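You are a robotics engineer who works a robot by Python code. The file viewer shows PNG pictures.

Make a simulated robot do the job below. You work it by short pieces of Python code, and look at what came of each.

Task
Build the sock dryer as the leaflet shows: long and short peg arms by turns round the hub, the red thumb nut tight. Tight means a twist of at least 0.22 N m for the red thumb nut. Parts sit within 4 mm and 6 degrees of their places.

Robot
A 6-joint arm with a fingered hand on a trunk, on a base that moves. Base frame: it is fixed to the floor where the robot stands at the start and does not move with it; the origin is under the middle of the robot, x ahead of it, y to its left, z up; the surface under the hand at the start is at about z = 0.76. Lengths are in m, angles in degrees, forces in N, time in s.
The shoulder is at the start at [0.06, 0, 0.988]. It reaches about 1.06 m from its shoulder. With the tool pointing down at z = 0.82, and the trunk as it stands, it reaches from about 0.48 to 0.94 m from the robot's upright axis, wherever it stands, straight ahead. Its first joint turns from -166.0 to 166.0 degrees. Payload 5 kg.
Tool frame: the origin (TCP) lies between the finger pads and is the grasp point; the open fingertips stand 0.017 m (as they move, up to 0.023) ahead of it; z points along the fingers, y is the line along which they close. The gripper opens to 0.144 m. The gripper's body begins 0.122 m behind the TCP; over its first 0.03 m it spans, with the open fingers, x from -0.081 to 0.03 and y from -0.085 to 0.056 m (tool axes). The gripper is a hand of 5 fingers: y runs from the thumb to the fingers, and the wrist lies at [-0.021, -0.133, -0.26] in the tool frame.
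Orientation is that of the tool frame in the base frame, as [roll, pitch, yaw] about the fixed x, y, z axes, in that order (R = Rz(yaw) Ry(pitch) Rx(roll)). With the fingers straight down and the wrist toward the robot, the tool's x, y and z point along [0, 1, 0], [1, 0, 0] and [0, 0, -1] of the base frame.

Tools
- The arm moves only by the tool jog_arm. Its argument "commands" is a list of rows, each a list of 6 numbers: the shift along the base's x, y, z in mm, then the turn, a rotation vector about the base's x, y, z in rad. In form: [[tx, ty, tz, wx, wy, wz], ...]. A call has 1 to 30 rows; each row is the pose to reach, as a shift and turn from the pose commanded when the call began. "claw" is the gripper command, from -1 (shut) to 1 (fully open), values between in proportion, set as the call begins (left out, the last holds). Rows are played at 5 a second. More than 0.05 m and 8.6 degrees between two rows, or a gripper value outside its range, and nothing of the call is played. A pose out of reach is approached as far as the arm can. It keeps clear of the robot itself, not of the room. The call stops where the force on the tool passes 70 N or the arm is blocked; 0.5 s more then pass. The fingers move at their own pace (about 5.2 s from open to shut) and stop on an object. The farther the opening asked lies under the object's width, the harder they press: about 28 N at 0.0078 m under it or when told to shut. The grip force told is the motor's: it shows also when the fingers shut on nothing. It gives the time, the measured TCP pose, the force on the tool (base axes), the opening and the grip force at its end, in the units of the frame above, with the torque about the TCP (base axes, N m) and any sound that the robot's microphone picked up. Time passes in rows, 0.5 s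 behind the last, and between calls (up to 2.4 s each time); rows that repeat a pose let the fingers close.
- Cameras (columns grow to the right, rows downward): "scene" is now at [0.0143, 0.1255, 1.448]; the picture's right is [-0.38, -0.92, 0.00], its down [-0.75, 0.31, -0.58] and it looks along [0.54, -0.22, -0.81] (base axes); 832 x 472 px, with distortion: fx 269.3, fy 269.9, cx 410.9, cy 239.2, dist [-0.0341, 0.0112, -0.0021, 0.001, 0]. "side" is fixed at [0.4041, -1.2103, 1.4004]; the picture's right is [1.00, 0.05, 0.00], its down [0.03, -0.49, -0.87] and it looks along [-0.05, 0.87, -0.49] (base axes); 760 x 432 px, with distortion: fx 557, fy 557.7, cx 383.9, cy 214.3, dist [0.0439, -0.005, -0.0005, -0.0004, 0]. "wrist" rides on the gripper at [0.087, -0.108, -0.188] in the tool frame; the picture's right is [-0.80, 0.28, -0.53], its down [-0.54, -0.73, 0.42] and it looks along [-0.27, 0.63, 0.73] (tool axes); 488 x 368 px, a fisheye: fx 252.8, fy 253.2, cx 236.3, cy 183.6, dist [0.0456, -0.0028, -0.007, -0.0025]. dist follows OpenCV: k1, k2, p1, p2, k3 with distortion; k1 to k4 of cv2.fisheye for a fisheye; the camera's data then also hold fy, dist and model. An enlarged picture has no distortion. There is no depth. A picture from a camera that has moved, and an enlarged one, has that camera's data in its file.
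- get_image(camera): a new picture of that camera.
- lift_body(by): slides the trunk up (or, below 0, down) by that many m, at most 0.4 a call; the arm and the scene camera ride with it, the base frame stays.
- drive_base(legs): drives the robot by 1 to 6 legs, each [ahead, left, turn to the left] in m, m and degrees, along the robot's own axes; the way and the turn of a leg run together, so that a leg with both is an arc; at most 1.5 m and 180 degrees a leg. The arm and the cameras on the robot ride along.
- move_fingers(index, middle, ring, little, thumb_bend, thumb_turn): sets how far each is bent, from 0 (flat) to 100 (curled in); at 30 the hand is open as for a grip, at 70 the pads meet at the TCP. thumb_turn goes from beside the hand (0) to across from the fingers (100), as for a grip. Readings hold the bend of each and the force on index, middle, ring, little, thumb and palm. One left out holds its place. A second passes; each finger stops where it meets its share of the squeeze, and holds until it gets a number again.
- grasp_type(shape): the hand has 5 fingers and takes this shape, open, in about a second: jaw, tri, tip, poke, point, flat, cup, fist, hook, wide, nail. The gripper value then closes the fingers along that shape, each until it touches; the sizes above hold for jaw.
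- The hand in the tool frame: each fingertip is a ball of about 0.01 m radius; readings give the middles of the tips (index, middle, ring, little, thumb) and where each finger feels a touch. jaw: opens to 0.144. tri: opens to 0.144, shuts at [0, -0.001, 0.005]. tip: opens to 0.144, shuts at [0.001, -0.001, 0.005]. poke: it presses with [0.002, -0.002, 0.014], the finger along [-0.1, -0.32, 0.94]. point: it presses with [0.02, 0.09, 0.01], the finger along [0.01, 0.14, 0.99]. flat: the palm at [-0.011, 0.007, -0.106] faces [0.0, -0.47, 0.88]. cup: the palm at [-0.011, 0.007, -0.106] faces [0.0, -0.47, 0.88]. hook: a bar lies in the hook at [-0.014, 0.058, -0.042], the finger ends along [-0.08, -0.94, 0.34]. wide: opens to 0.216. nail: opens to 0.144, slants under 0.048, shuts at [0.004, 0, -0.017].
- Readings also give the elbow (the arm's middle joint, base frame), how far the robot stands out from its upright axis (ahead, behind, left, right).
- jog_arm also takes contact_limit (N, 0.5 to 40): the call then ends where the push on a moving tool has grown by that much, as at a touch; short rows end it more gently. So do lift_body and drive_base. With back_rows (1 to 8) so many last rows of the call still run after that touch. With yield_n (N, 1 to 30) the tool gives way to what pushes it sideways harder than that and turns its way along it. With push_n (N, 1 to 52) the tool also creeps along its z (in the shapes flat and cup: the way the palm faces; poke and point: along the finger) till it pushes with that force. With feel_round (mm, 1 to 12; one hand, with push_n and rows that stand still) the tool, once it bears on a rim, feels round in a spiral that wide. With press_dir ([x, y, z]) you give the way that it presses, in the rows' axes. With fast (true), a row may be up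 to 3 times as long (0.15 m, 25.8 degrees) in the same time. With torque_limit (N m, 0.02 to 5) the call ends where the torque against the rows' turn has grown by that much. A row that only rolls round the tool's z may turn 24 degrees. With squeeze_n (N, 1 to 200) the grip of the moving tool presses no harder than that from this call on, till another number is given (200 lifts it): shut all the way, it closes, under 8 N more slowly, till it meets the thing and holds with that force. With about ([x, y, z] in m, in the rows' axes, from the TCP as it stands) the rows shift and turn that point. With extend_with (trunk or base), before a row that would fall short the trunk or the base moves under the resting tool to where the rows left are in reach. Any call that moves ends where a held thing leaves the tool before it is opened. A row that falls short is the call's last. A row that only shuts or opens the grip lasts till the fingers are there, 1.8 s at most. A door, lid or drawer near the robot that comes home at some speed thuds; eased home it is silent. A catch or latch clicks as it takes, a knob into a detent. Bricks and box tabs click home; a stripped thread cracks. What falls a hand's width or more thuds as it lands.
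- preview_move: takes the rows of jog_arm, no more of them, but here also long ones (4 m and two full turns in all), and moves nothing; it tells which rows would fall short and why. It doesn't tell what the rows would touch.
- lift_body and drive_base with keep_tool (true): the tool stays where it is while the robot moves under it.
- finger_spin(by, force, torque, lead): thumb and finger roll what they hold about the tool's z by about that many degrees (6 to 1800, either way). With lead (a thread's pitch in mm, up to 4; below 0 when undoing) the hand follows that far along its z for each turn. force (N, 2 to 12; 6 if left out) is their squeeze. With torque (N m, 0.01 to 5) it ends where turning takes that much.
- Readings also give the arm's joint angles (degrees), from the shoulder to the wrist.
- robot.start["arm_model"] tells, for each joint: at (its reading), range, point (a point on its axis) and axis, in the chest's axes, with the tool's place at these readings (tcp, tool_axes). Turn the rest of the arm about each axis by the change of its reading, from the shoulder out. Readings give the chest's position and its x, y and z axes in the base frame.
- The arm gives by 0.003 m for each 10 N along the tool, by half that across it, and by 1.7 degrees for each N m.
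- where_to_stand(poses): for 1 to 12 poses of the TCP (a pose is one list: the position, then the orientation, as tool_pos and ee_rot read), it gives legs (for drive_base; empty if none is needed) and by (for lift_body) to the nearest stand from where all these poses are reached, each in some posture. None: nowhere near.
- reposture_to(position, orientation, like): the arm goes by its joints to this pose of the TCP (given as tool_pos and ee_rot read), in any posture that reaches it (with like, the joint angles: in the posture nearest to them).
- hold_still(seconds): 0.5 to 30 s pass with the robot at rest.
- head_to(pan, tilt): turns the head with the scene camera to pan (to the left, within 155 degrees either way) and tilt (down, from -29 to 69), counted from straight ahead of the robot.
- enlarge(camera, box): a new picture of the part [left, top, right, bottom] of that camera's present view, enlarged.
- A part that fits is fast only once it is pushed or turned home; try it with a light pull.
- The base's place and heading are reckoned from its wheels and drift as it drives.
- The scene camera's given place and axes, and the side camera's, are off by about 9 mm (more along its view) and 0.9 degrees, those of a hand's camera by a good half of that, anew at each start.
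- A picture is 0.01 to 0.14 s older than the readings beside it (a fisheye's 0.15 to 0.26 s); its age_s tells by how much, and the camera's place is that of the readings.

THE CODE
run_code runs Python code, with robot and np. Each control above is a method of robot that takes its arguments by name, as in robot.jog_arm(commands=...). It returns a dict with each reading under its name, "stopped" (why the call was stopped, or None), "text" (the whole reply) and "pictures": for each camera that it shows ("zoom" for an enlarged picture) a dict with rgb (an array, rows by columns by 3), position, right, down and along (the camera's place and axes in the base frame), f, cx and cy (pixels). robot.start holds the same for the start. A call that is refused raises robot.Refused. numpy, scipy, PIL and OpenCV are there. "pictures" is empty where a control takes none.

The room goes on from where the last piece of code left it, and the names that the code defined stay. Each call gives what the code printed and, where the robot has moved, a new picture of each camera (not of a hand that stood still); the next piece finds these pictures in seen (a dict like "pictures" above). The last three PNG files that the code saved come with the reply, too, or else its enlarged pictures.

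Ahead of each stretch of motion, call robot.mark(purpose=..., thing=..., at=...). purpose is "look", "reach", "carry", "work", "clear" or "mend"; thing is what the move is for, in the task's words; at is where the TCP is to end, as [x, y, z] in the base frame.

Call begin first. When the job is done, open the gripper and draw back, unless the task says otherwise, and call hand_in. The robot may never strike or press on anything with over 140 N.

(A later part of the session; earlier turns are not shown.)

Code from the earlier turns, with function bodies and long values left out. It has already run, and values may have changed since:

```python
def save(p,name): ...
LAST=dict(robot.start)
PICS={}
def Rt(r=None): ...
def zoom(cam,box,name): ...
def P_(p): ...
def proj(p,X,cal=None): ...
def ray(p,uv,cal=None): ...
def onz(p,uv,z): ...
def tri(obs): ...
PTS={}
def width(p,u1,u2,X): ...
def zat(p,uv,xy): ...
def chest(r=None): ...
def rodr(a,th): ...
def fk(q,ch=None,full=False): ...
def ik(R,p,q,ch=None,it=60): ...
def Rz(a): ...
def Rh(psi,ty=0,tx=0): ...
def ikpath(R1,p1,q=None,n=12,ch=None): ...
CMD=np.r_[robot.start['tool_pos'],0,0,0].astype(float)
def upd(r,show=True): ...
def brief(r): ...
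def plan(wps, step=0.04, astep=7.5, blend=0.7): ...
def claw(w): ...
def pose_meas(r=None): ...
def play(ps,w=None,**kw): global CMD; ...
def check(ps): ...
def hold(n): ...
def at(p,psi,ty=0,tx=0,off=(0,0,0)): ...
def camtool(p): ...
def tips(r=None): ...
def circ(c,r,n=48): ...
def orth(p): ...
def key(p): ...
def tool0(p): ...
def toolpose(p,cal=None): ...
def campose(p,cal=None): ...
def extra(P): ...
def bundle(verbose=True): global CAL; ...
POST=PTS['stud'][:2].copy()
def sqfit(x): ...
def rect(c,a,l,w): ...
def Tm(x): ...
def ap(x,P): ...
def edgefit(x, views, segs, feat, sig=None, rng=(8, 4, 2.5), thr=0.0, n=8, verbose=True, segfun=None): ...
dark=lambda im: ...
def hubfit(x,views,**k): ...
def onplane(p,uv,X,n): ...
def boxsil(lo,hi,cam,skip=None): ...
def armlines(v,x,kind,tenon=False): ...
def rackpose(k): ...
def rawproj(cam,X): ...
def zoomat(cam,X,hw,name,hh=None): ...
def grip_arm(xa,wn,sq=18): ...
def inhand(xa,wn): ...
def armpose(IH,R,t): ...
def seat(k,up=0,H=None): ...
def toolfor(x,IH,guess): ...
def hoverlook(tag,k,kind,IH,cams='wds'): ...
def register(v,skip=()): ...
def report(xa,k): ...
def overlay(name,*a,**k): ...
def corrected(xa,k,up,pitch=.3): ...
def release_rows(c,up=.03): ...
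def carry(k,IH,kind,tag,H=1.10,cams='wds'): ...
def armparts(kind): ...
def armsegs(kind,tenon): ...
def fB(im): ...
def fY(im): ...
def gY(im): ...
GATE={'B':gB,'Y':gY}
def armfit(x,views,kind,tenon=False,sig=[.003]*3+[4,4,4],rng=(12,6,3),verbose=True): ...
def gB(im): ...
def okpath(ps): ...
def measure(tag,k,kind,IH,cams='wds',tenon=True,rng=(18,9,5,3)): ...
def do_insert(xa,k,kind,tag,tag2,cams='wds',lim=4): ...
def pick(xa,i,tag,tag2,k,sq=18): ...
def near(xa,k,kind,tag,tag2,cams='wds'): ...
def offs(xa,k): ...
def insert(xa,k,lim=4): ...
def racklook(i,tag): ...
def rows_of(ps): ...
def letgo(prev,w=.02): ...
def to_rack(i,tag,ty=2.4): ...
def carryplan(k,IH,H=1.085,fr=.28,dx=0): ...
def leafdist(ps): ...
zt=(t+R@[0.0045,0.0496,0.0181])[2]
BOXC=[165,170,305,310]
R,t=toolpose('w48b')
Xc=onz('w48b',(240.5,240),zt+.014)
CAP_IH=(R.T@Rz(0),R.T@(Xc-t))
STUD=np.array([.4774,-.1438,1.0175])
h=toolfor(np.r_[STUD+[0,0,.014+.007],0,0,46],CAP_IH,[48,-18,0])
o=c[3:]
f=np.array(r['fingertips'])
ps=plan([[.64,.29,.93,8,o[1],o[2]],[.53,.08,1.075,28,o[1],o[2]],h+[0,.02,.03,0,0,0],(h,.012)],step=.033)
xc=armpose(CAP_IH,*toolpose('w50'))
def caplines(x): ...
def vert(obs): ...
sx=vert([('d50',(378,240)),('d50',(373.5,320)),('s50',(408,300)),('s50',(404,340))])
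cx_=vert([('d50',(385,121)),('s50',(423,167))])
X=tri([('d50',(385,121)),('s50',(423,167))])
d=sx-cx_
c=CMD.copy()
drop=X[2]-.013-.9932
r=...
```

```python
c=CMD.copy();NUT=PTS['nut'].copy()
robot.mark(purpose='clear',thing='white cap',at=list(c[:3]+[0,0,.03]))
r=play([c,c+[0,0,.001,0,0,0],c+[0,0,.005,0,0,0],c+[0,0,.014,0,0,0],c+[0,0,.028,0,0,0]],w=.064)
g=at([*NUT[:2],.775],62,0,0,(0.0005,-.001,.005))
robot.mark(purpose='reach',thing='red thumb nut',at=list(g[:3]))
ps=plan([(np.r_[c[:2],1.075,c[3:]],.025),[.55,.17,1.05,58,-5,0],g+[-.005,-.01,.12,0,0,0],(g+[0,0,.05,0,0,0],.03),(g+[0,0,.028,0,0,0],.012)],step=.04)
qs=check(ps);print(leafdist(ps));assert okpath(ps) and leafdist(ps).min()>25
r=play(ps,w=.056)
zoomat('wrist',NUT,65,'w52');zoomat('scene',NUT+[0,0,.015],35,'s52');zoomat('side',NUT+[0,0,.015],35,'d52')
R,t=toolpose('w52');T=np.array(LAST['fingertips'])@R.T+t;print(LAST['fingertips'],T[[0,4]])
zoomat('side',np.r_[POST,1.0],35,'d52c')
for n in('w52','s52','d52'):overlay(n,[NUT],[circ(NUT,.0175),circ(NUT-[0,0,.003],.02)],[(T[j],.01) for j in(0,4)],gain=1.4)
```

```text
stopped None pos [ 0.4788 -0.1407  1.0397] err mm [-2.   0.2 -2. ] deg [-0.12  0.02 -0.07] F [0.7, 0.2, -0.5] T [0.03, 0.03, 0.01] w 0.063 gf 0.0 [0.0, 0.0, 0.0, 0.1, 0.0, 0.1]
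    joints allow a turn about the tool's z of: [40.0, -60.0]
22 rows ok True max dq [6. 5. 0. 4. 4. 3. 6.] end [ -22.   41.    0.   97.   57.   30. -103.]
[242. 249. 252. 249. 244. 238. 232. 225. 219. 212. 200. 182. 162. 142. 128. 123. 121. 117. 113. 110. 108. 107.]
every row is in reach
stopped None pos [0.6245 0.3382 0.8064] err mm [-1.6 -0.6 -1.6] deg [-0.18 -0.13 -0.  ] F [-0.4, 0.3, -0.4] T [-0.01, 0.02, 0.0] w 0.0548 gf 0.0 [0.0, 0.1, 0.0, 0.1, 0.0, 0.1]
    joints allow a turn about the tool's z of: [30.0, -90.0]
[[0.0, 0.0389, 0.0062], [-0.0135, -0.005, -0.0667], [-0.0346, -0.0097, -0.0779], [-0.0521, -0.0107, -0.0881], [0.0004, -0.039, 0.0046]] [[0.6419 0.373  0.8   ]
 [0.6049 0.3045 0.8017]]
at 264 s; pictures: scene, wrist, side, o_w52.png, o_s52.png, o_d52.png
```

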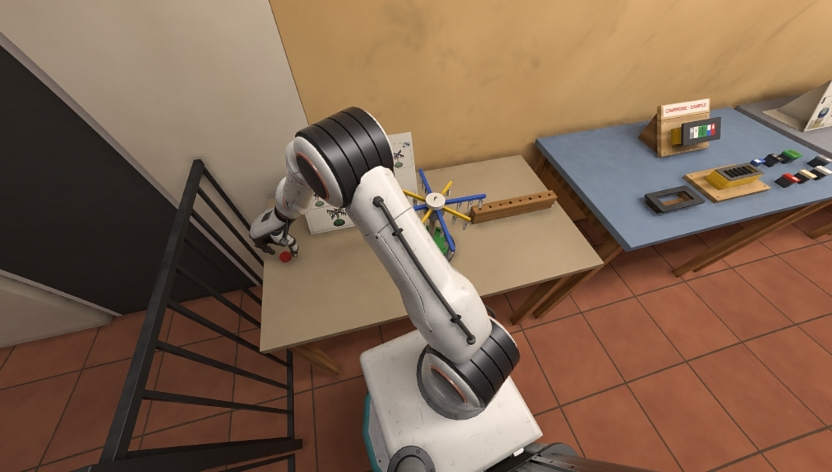

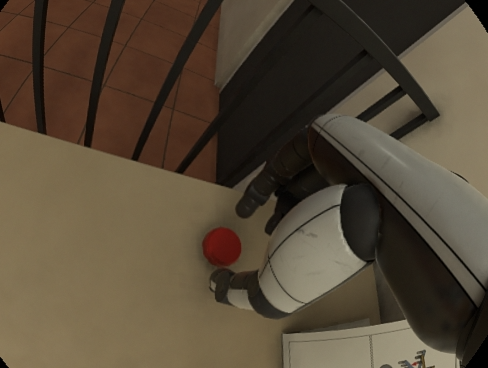

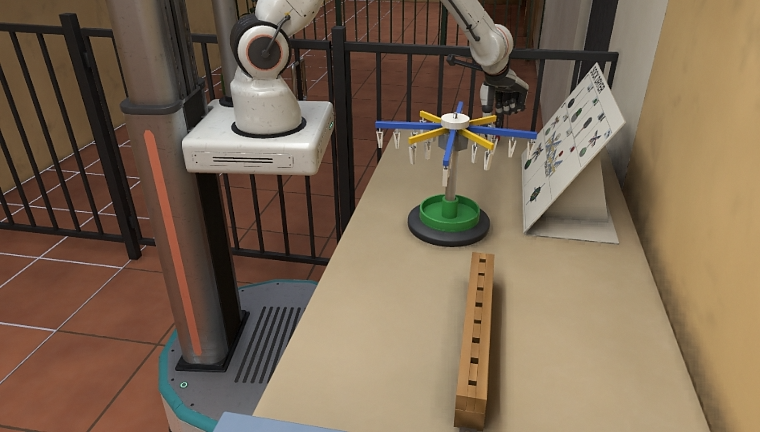

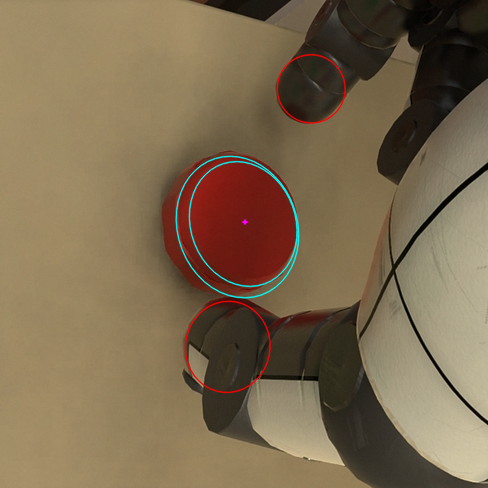

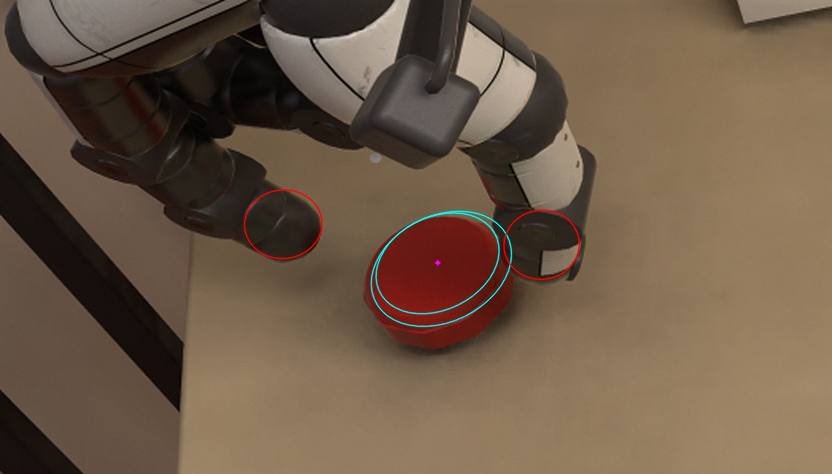

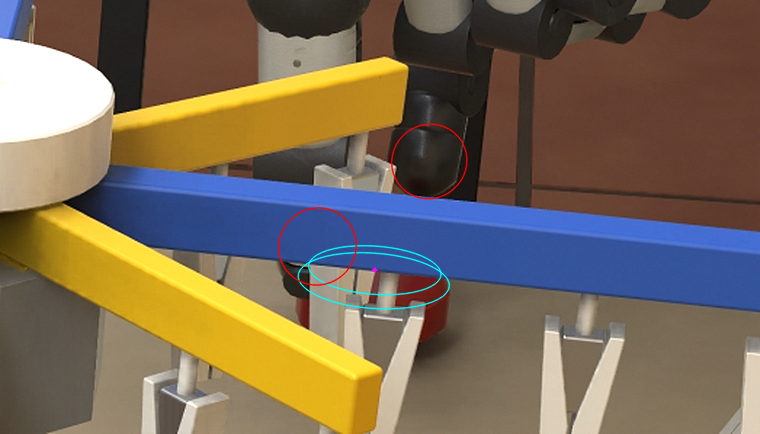

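```python
_armparts=armparts
def ring(r,z,n=24):return [[r*np.cos(a),r*np.sin(a),z] for a in np.linspace(0,2*np.pi,n,endpoint=False)]
def armparts(kind):
    if kind!='N':return _armparts(kind)
    return np.array(ring(.0172,0)+ring(.0198,-.004)+ring(.0198,-.0135)),np.array(ring(.0103,-.0135,12)+ring(.0103,-.0215,12))
GATE['N']=lambda im:((im[...,0]>2.3*im[...,1])&(im[...,0]>25))*1.
xn=armfit(np.r_[NUT,0,0,0],['w52','s52','d0_nut'],'N',False,sig=[.003]*3+[.05]*3,rng=(10,6,3));print(xn)
R,t=toolpose('w52');mid=t+R@[.0004,-.001,.0054];d=np.r_[xn[:2],xn[2]-.0075]-mid;print(d)
c=CMD.copy()
r=play([np.r_[c[:2]+d[:2]*a,c[2]+d[2]*b,c[3:]] for a,b in((.7,.15),(1,.35),(1,.55),(1,.72),(1,.84),(1,.92),(1,.97),(1,1))],contact_limit=2.5)
r=play(hold(5),w=0,squeeze_n=10);print(r['fingertips'])
zoom('wrist',BOXC,'w53');zoomat('scene',NUT+[0,0,.005],30,'s53')
xn=armfit(xn,['w53','s53'],'N',False,sig=[.003]*3+[1,1,.05],rng=(12,6,3));print(xn)
NUT_IH=inhand(xn,'w53');print(NUT_IH[1])
for n in('w53','s53'):overlay(n,[xn[:3]],armlines(n,xn,'N'),gain=1.4)
```

```text
w52 97 med 1.46 mean -0.77
   s52 97 med 1.01 mean -0.61
   d0_nut 72 med 0.43 mean -0.32
[ 0.626   0.3407  0.7813  0.0045 -0.0012  0.0005]
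[ 0.0032  0.0027 -0.027 ]
stopped None pos [0.6287 0.342  0.78  ] err mm [-0.6  0.5 -1. ] deg [-0.18 -0.13 -0.  ] F [0.9, 0.2, 0.2] T [-0.01, 0.02, 0.02] w 0.0548 gf 0.2 [0.0, 0.0, 0.0, 0.0, 0.0, 0.0]
    joints allow a turn about the tool's z of: [20.0, -90.0]
stopped None pos [0.6272 0.342  0.7786] err mm [-2.1  0.5 -2.4] deg [-0.18 -0.13 -0.  ] F [-0.6, -0.5, 0.0] T [0.0, -0.03, -0.02] w 0.0346 gf 10.3 [9.0, 0.0, 0.1, 0.1, 8.8, 0.0]
    mean force: [-0.08, 0.27, -0.13]
    touch: [[-0.0001, 0.0185, 0.0057], -, -, -, [0.0005, -0.0203, 0.0039]]
    joints allow a turn about the tool's z of: [20.0, -90.0]
[[0.0002, 0.0268, 0.0049], [-0.0119, -0.0046, -0.0811], [-0.0348, -0.009, -0.0904], [-0.0517, -0.0084, -0.0977], [0.0007, -0.0276, 0.0041]]
   w53 88 med 0.51 mean -0.35
   s53 71 med 0.71 mean 0.31
[ 0.6267  0.3424  0.7807  0.0213 -2.9327  0.0008]
[ 0.0004 -0.0003 -0.0029]
at 268 s; pictures: scene, wrist, side, s53.png, o_w53.png, o_s53.png
```

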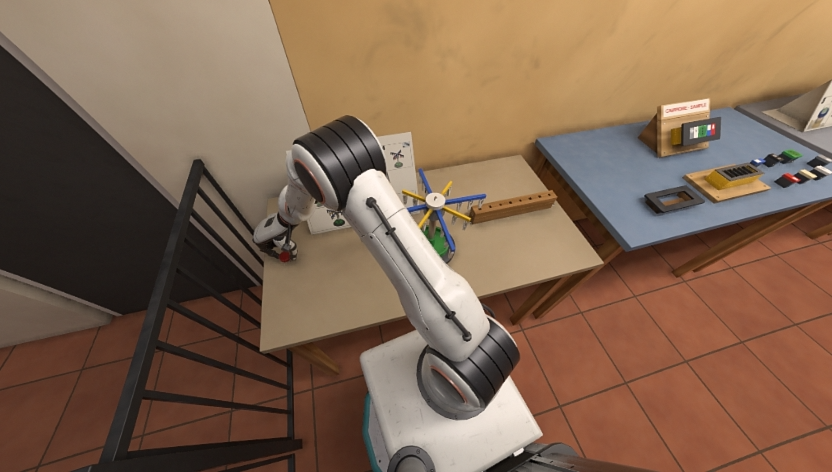

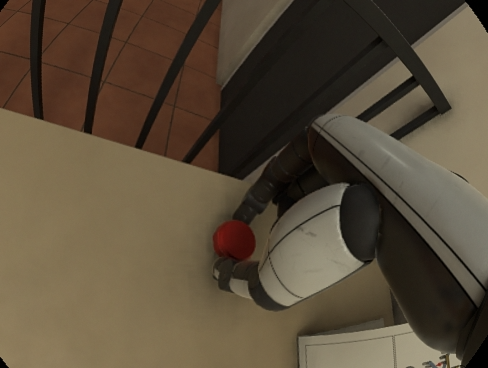

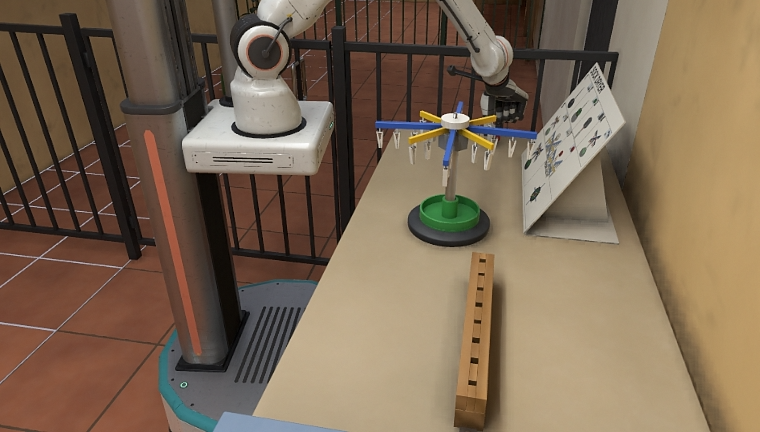

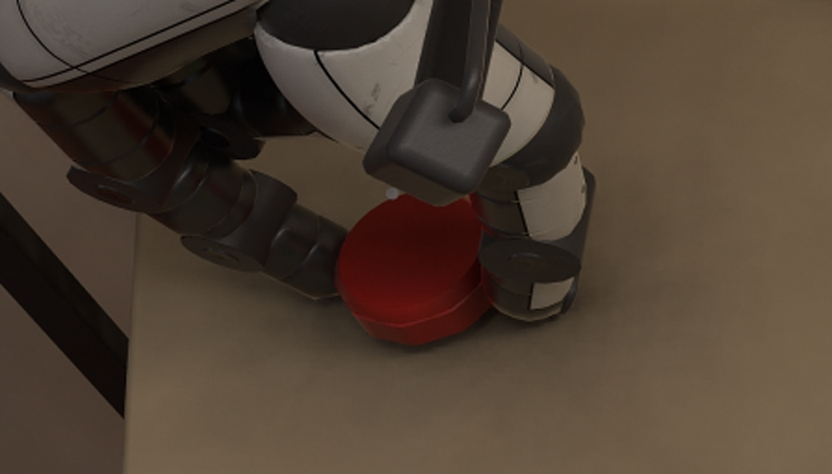

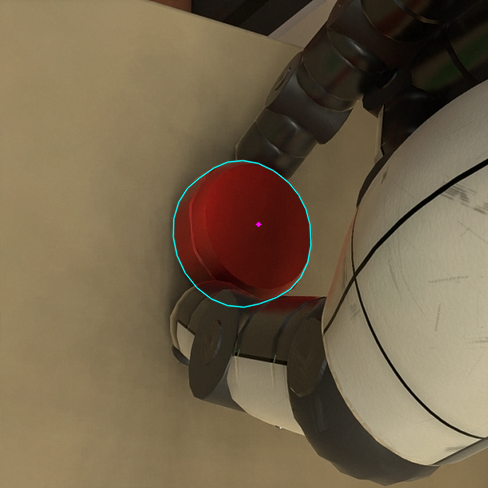

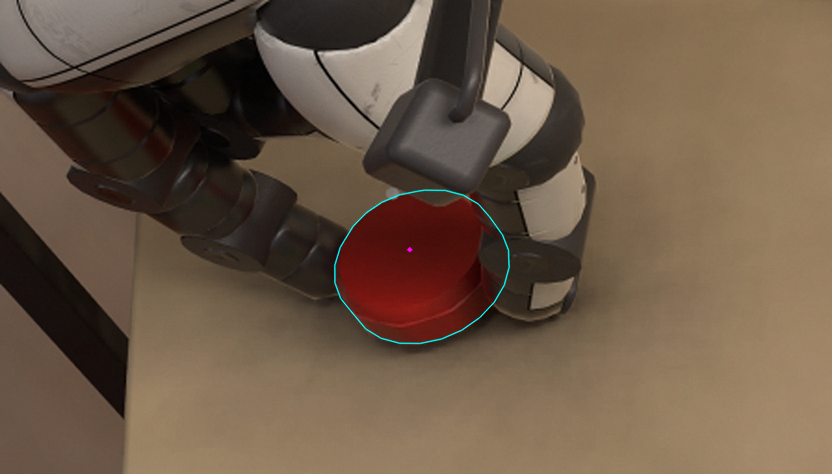

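```python
xn[3:5]=0;NUT_IH=inhand(xn,'w53')
h=at(STUD+[0,0,.0215+.007],40,0,0,NUT_IH[1]);c=CMD.copy();print(h)
robot.mark(purpose='carry',thing='red thumb nut',at=list(h[:3]-[0,0,.009]))
ps=plan([(c+[0,0,.02,0,0,0],.012),c+[-.005,-.01,.12,0,0,0],[.54,.13,1.07,52,0,0],h+[0,.02,.03,0,0,0],(h,.012)],step=.036)
qs=check(ps);assert okpath(ps) and leafdist(ps).min()>25
r=play(ps);print(r['fingertips'])
def nutlook(tag,x0=None):
    zoom('wrist',BOXC,'w'+tag);zoomat('side',np.r_[POST,1.02],32,'d'+tag);zoomat('scene',np.r_[POST,1.02],28,'s'+tag)
    xn=armpose(NUT_IH,*toolpose('w'+tag)) if x0 is None else x0
    xn=np.r_[xn[:3],0,0,0]
    xn=armfit(xn,['d'+tag,'s'+tag],'N',True,sig=[.003]*3+[3,3,.05],rng=(16,8,4,3));print(xn,'bottom',ap(xn,[0,0,-.0215]))
    for n in 'wds':overlay(n+tag,[STUD,ap(xn,[0,0,-.0215])],armlines(n+tag,xn,'N',True)+[[STUD,STUD-[0,0,.01]]],gain=1.3)
    return xn
xn=nutlook('54')
```

```text
[ 0.4778 -0.1439  1.0431 40.      0.      0.    ]
25 rows ok True max dq [5. 5. 0. 3. 5. 4. 5.] end [  37.   -1.    0.  120.   23.   71. -118.]
every row is in reach
stopped None pos [ 0.4761 -0.1447  1.0415] err mm [-1.7 -0.8 -1.6] deg [ 0.06 -0.08  0.1 ] F [-0.8, 0.2, -0.1] T [-0.01, 0.03, 0.0] w 0.0344 gf 9.8 [8.9, 0.0, 0.1, 0.0, 8.9, 0.1]
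    touch: [[0.0012, 0.019, 0.0057], -, -, -, [0.0024, -0.0201, 0.0042]]
    joints allow a turn about the tool's z of: [50.0, -60.0]
[[0.0002, 0.0268, 0.0049], [-0.0123, -0.0027, -0.0828], [-0.0359, -0.0053, -0.093], [-0.0527, -0.0072, -0.1003], [0.0013, -0.028, 0.0035]]
   d54 47 med 0.61 mean 0.35
   s54 82 med 0.78 mean -0.38
[ 0.4767 -0.144   1.0431 -0.7296 -1.6471 -0.0002] bottom [ 0.4773 -0.1443  1.0216]
at 274 s; pictures: scene, wrist, side, o_w54.png, o_d54.png, o_s54.png
```

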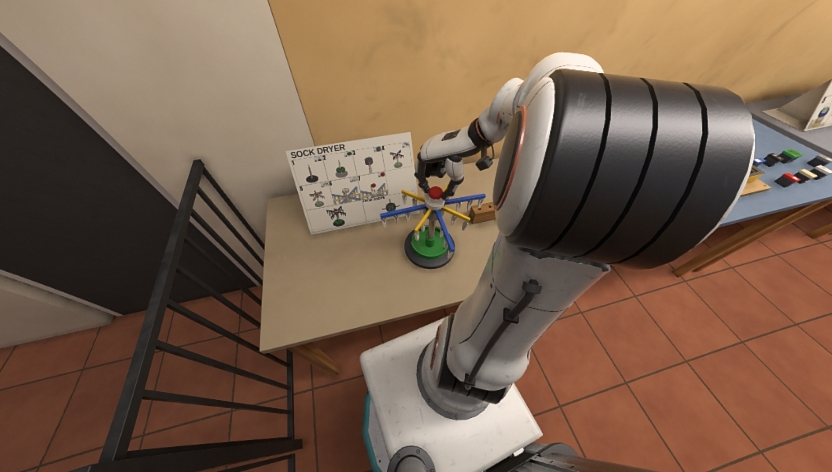

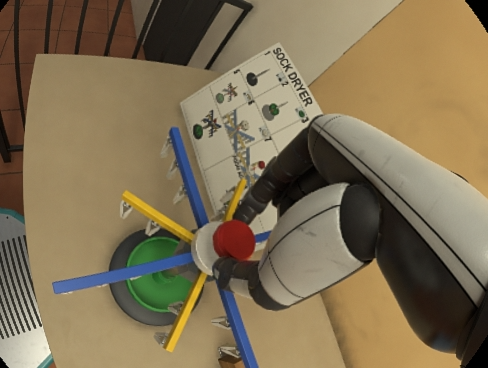

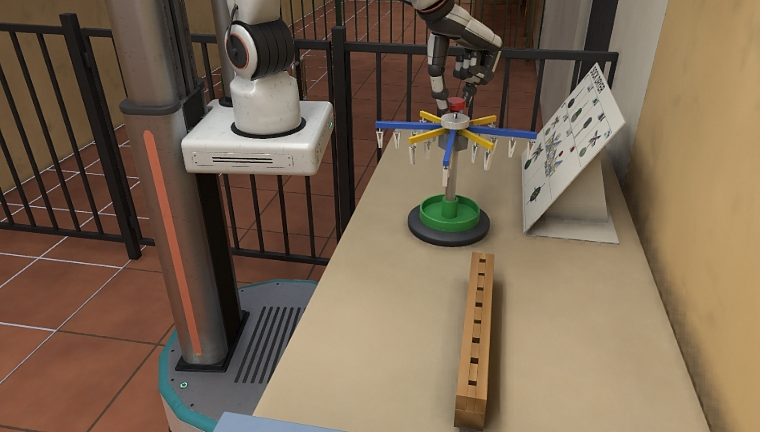

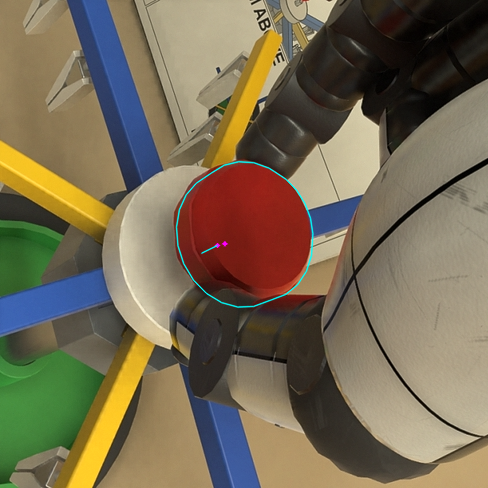

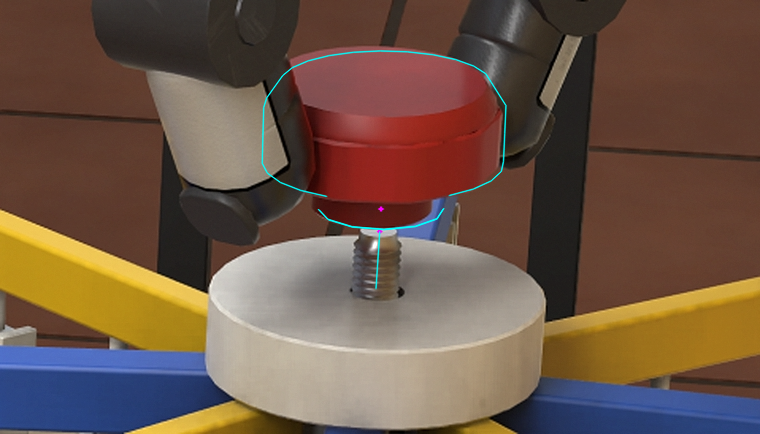

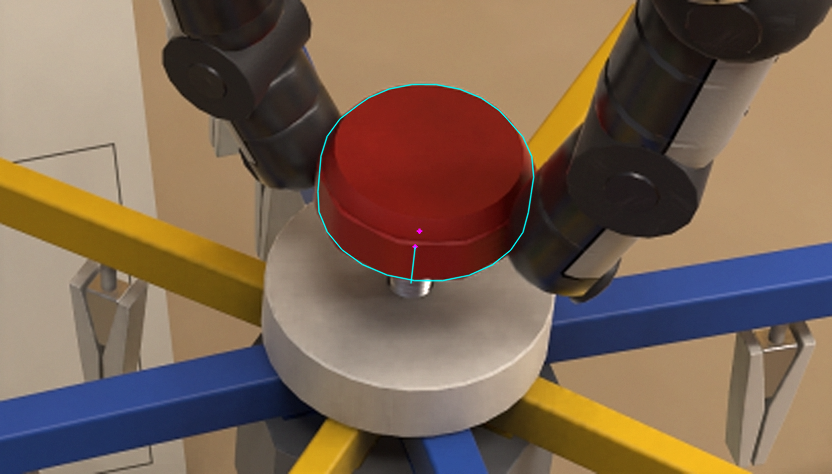

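```python
X=tri([('d54',(380,82)),('s54',(428.5,151))]);print(X)
GATE['N']=lambda im:((im[...,0]>1.9*im[...,1])&(im[...,0]>25)&(im[...,1]-im[...,2]<.08*im[...,0]))*1.
xn=armfit(np.r_[X,0,0,0],['d54','s54'],'N',True,sig=[.003]*3+[3,3,.05],rng=(7,5,3));print(xn,'bottom',ap(xn,[0,0,-.0215]))
for n in 'wds':overlay(n+'54',[STUD,ap(xn,[0,0,-.0215])],armlines(n+'54',xn,'N',True)+[ap(xn,circ([0,0,0],.0172))],gain=1.5)
print(vert([('d54',(379,233)),('s54',(410,288))]))
```

```text
[ 0.4761 -0.1439  1.0433]
   d54 69 med 0.59 mean 0.05
   s54 44 med 1.67 mean -1.01
[ 0.4762 -0.1441  1.0432  0.6651 -0.515   0.    ] bottom [ 0.4764 -0.1438  1.0217]
[ 0.4774 -0.1438]
at 274 s; pictures: o_w54.png, o_d54.png, o_s54.png
```

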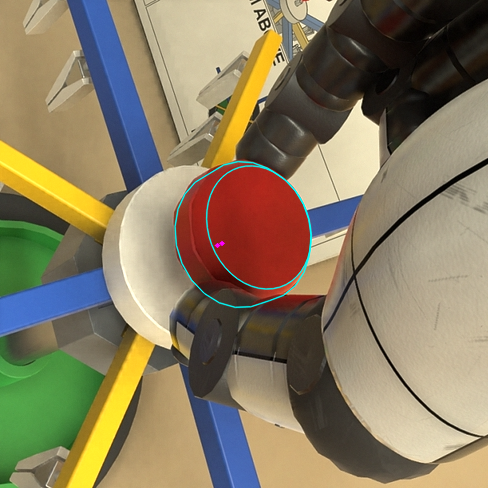

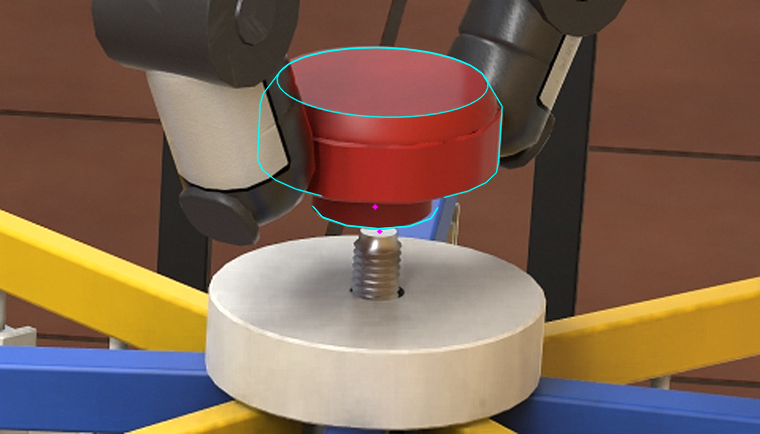

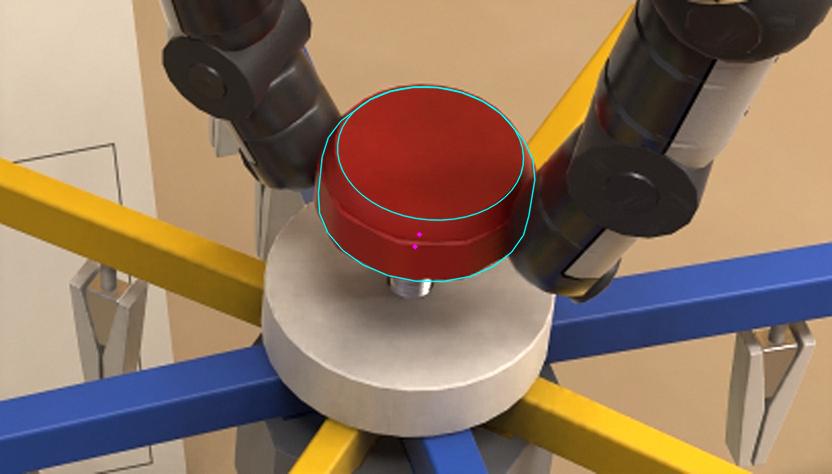

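```python
c=CMD.copy();c[0]+=.0013;z0=LAST['tool_pos'][2]
r=play([c-[0,0,dz,0,0,0] for dz in np.r_[.0005,.002,np.arange(3,9.1,.75)*.001]],contact_limit=2.5);print(z0-r['tool_pos'][2])
x=xn.copy();x[:2]=STUD[:2];x[2]-=z0-r['tool_pos'][2]
def nutlook(tag,x0):
    zoom('wrist',BOXC,'w'+tag);zoomat('side',np.r_[POST,1.02],32,'d'+tag);zoomat('scene',np.r_[POST,1.02],28,'s'+tag)
    xn=np.r_[x0[:3],0,0,0]
    xn=armfit(xn,['d'+tag,'s'+tag],'N',True,sig=[.003]*3+[3,3,.05],rng=(10,6,4,3));print(xn,'bottom',ap(xn,[0,0,-.0215]))
    for n in 'wds':overlay(n+tag,[STUD,ap(xn,[0,0,-.0215])],armlines(n+tag,xn,'N',True),gain=1.3)
    return xn
xn=nutlook('55',x)
```

```text
stopped stopped in row 11: the force on the tool changed by as much as was asked; the commanded pose now lies on the row's line, as far along as the tool got pos [ 0.478  -0.1441  1.0328] err mm [-1.1 -0.2 -1.3] deg [ 0.14 -0.01  0.1 ] F [-1.3, 1.2, -2.1] T [0.01, 0.02, 0.0] w 0.0344 gf 10.2 [9.3, 0.0, 0.1, 0.0, 8.7, 0.1]
    touch: [[-0.0003, 0.0186, 0.0052], -, -, -, [0.0022, -0.02, 0.0039]]
    joints allow a turn about the tool's z of: [40.0, -60.0]
    stopped in row 11: the force on the tool changed by as much as was asked; the commanded pose now lies on the row's line, as far along as the tool got
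0.008700000000000152
   d55 56 med 0.56 mean -0.01
   s55 38 med 1.43 mean 0.06
[ 0.4775 -0.1441  1.0333  0.7529 -0.414   0.    ] bottom [ 0.4777 -0.1438  1.0119]
at 277 s; pictures: scene, wrist, side, o_w55.png, o_d55.png, o_s55.png
```

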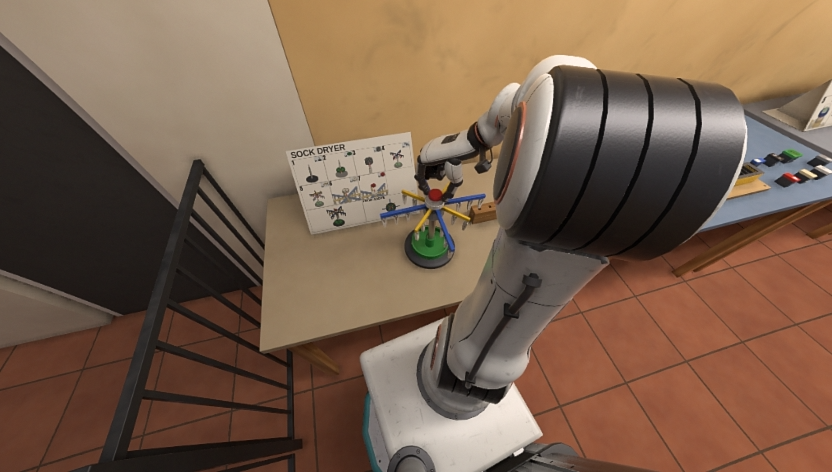

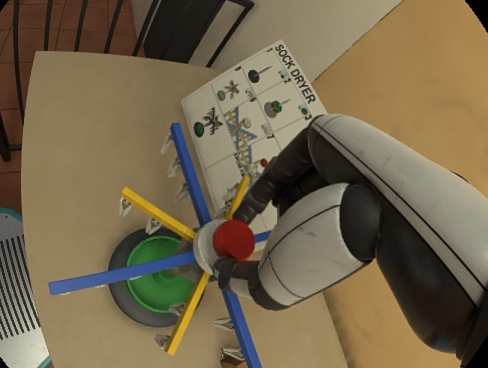

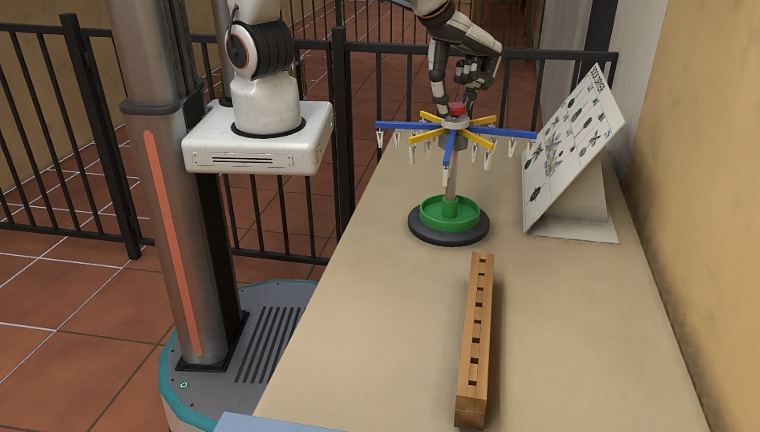

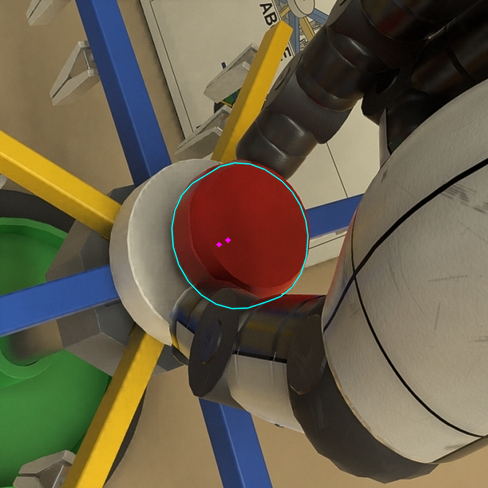

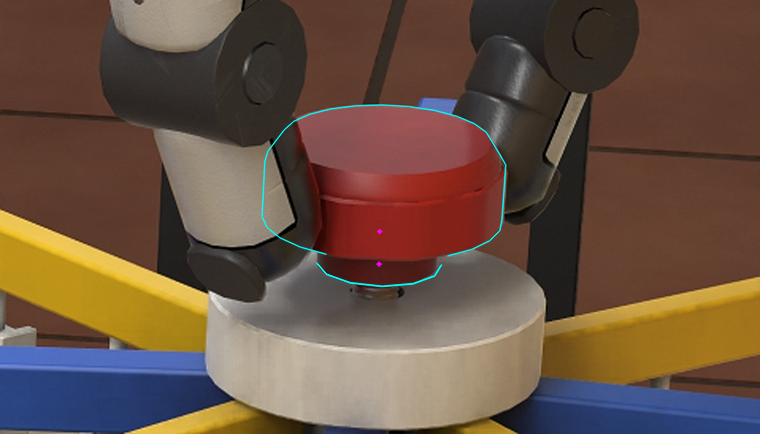

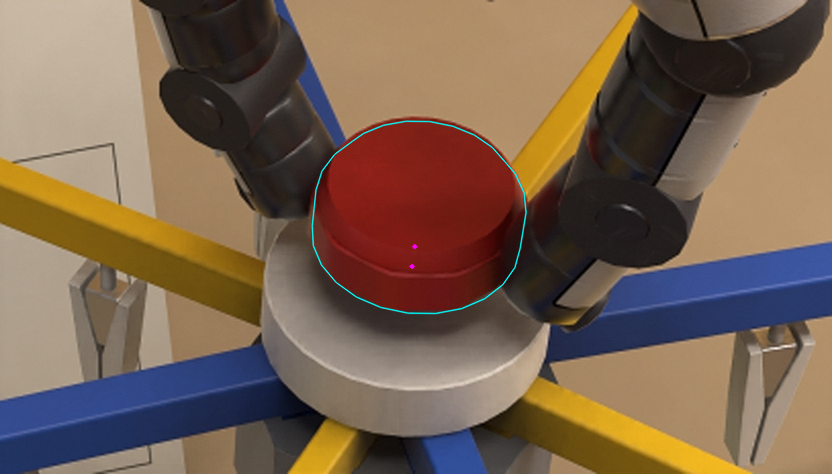

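```python
robot.mark(purpose='work',thing='red thumb nut',at=[*POST,1.028])
r=upd(robot.finger_spin(by=360,lead=1.25,force=6));CMD[:3]=Rt()[1]
x=xn.copy();x[2]-=.001;xn=nutlook('56',x)
```

```text
t: 297.6
tool_pos: [0.4779, -0.1445, 1.0324]
ee_rot: [179.9, 0.0, 130.1]
force: [-0.1, 0.7, -0.2]
ft_torque: [-0.01, 0.04, 0.03]
grip_width: 0.0408
grip_force: 0.0
shape: tip
bend: [59.0, 95.0, 98.0, 98.0, 61.0, 100.0]
finger forces: [0.1, 0.0, 0.0, 0.0, 0.0, 0.0]
fingertips: [[0.0085, 0.0304, 0.0058], [-0.0116, -0.0039, -0.0729], [-0.0352, -0.0078, -0.0842], [-0.0521, -0.0089, -0.0918], [-0.0086, -0.0306, 0.0046]]
joint angles: [37.0, -0.5, 0.0, 120.4, 24.2, 69.5, -118.9]
elbow: [0.0921, -0.0228, 1.4645]
trunk travel left (down, up): [-0.517, 0.073]
robot x, y, heading: [-0.0006, 0.0015, 0.1]
stands out: [0.559, 0.319, 0.319, 0.319]
chest position: [-0.0002, 0.0003, 1.1082]
chest axes: [[1.0, 0.0, -0.0005], [0.0, 1.0, 0.0001], [0.0005, -0.0001, 1.0]]
head pan, tilt: [-22.5, 54.4]
fingers rolled: 361.0
strokes: 10
   d56 49 med 0.8 mean 0.02
   s56 64 med 0.89 mean -0.27
[ 0.478  -0.1441  1.0314 -1.3078 -2.0385 -0.0001] bottom [ 0.4787 -0.1446  1.0099]
at 298 s; pictures: scene, wrist, side, o_w56.png, o_d56.png, o_s56.png
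```

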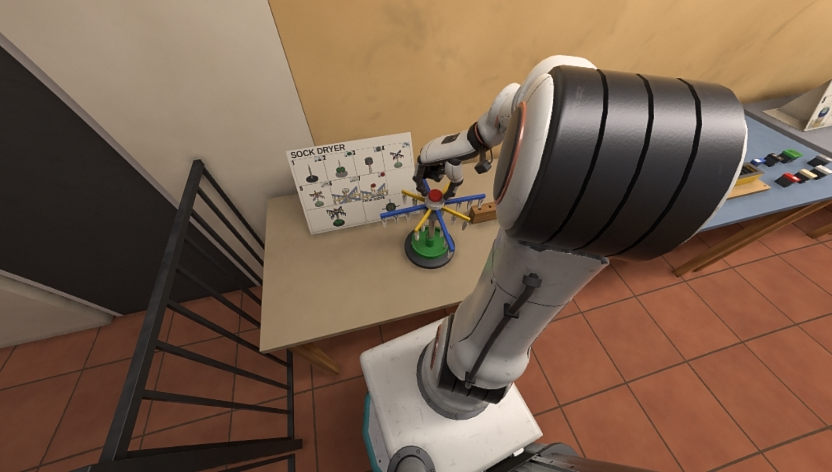

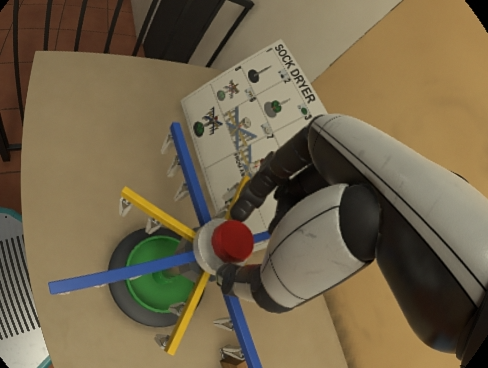

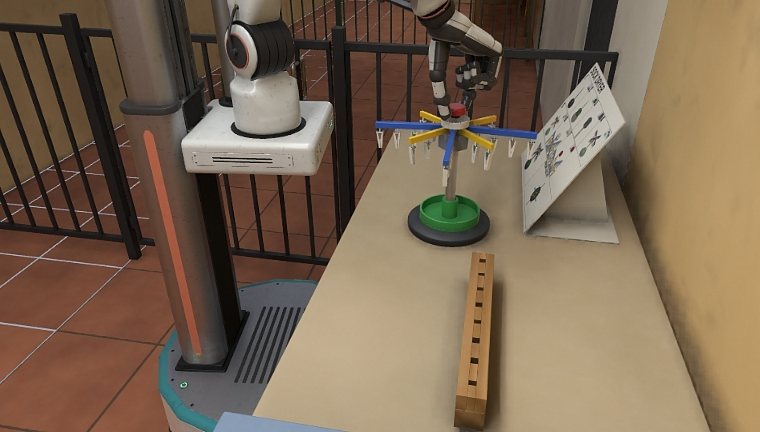

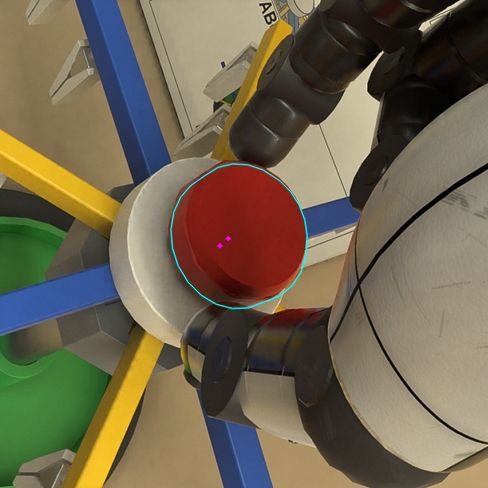

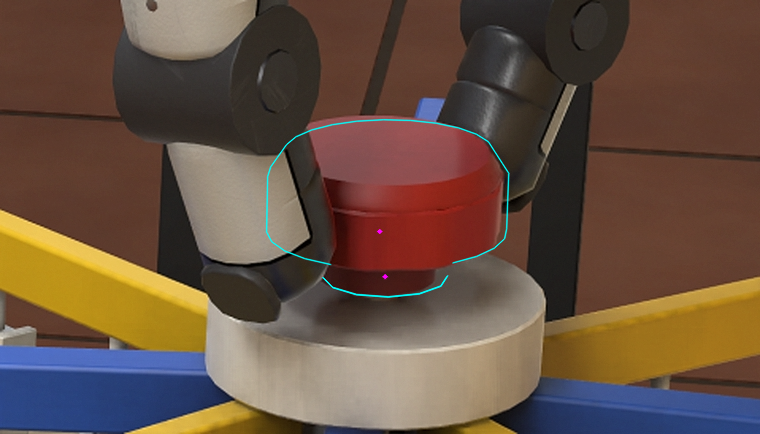

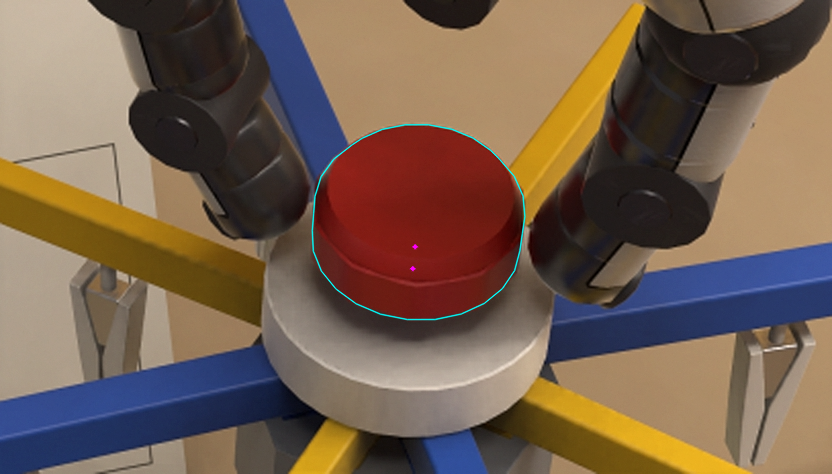

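```python
r=upd(robot.finger_spin(by=900,lead=2.0,force=8,torque=.12));CMD[:3]=Rt()[1]
x=xn.copy();x[:2]=STUD[:2];x[2]-=.003;xn=nutlook('57',x)
```

```text
t: 332.0
tool_pos: [0.4771, -0.1437, 1.0287]
ee_rot: [179.9, 0.0, 130.1]
force: [0.6, 0.0, -0.7]
mean force: [-1.4, -2.02, 0.13]
ft_torque: [0.0, 0.03, 0.01]
grip_width: 0.0447
grip_force: 0.0
shape: tip
bend: [57.0, 95.0, 97.0, 99.0, 58.0, 100.0]
finger forces: [0.1, 0.1, 0.0, 0.0, 0.1, 0.1]
fingertips: [[0.0, 0.0329, 0.0054], [-0.012, -0.0049, -0.0729], [-0.0359, -0.0083, -0.0843], [-0.0521, -0.0089, -0.0918], [0.0004, -0.0325, 0.004]]
joint angles: [36.9, -0.2, 0.0, 120.7, 24.6, 69.0, -119.1]
elbow: [0.0876, -0.0224, 1.4592]
trunk travel left (down, up): [-0.517, 0.073]
robot x, y, heading: [-0.0006, 0.0015, 0.1]
stands out: [0.559, 0.319, 0.319, 0.319]
chest position: [-0.0002, 0.0003, 1.1082]
chest axes: [[1.0, 0.0, -0.0005], [0.0, 1.0, 0.0001], [0.0005, -0.0001, 1.0]]
head pan, tilt: [-22.5, 54.4]
fingers rolled: 651.0
strokes: 16
stopped: the twist at the wrist rose to the torque asked for
   d57 52 med 0.46 mean -0.09
   s57 65 med 0.58 mean -0.24
[ 0.4779 -0.144   1.0282 -0.5468 -2.3492 -0.0002] bottom [ 0.4788 -0.1443  1.0067]
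at 332 s; pictures: scene, wrist, side, o_w57.png, o_d57.png, o_s57.png
```

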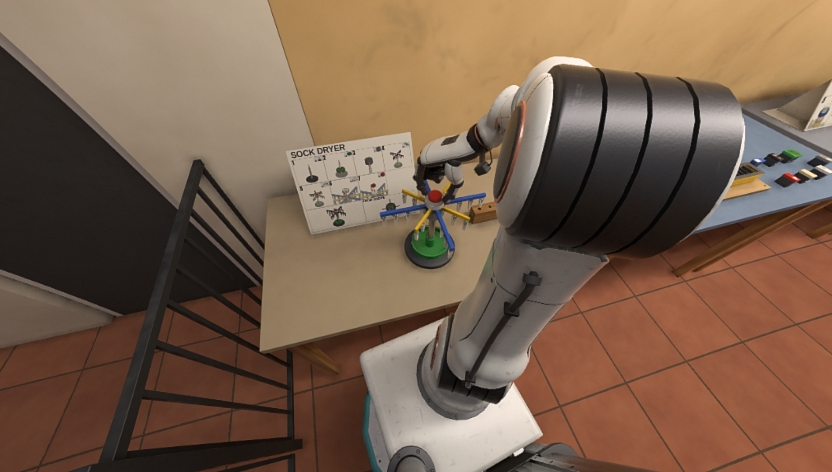

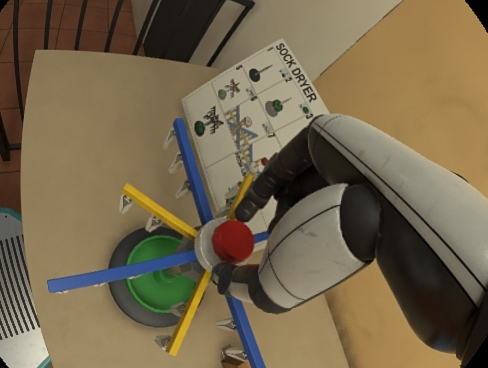

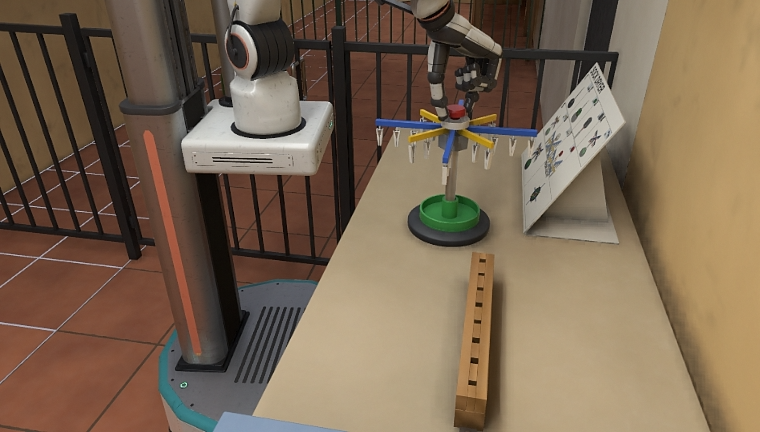

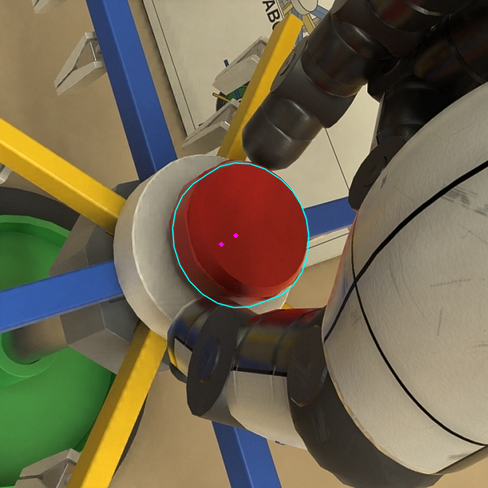

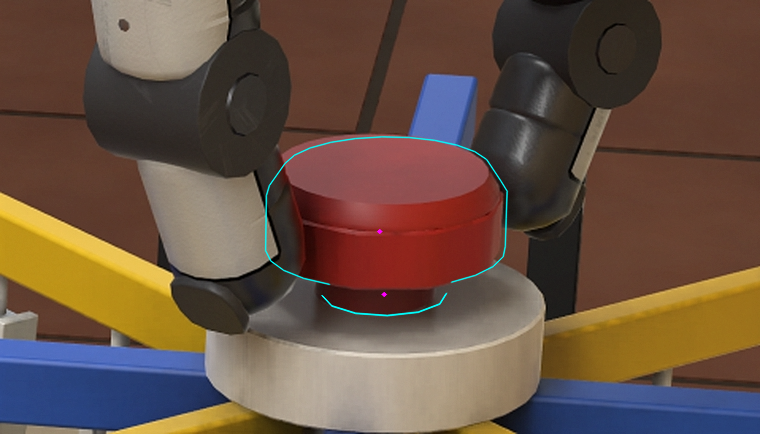

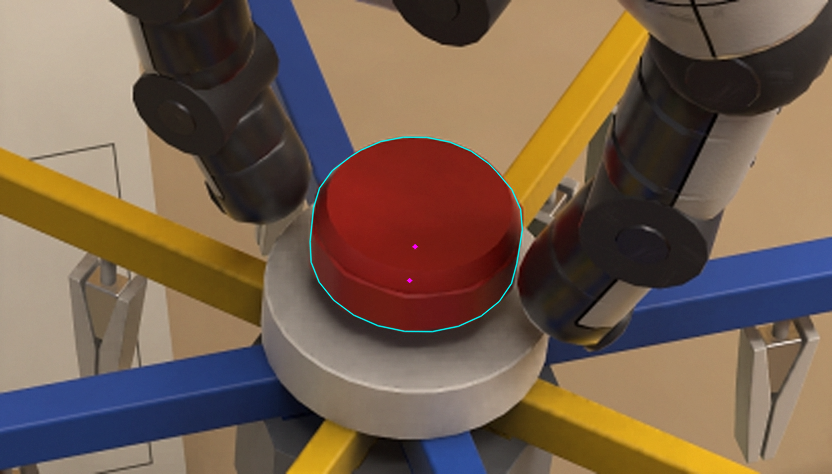

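```python
robot.mark(purpose='work',thing='red thumb nut',at=list(CMD[:3]))
r=play(hold(4),w=0,squeeze_n=22);print(r['fingertips'])
zoomat('scene',np.r_[POST,1.02],28,'s58')
c=CMD.copy()
r=play([c+[0,0,0,-2.*i,0,0] for i in range(1,26)],torque_limit=.30);print(CMD,r['fingertips'])
zoom('wrist',BOXC,'w59');zoomat('side',np.r_[POST,1.02],32,'d59');zoomat('scene',np.r_[POST,1.02],28,'s59')
```

```text
stopped None pos [ 0.4766 -0.1435  1.0284] err mm [-0.5  0.2 -0.3] deg [ 0.14 -0.01  0.2 ] F [-1.4, 0.2, 0.4] T [0.01, 0.0, 0.08] w 0.0342 gf 22.5 [19.2, 0.0, 0.1, 0.0, 19.9, 0.1]
    mean force: [-0.91, 0.22, 0.09]
    touch: [[-0.0005, 0.0198, 0.005], -, -, -, [0.0009, -0.0192, 0.0038]]
    joints allow a turn about the tool's z of: [40.0, -60.0]
[[-0.0001, 0.0266, 0.0053], [-0.0122, -0.0039, -0.0831], [-0.0345, -0.0085, -0.0914], [-0.0522, -0.0084, -0.1004], [-0.0004, -0.0276, 0.0042]]
stopped stopped in row 25: the torque grew by the amount asked; the commanded pose is now the measured one pos [ 0.4768 -0.1433  1.0289] err mm [-0.3  0.4  0.2] deg [ 0.17 -0.23  3.2 ] F [-1.8, -2.0, -0.1] T [0.04, 0.01, 0.33] w 0.0336 gf 22.1 [18.9, 0.0, 0.1, 0.1, 21.1, 0.0]
    touch: [[-0.0007, 0.0204, 0.0055], -, -, -, [-0.0001, -0.0192, 0.0047]]
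    joints allow a turn about the tool's z of: [0.0, -100.0]
    stopped in row 25: the torque grew by the amount asked; the commanded pose is now the measured one
[ 0.4768 -0.1433  1.0289 -6.8     0.2    -0.2   ] [[0.0002, 0.0257, 0.0049], [-0.0121, -0.003, -0.0828], [-0.0358, -0.0069, -0.093], [-0.0532, -0.0081, -0.0999], [-0.0001, -0.0273, 0.0041]]
at 343 s; pictures: scene, wrist, side, w59.png, d59.png, s59.png
```

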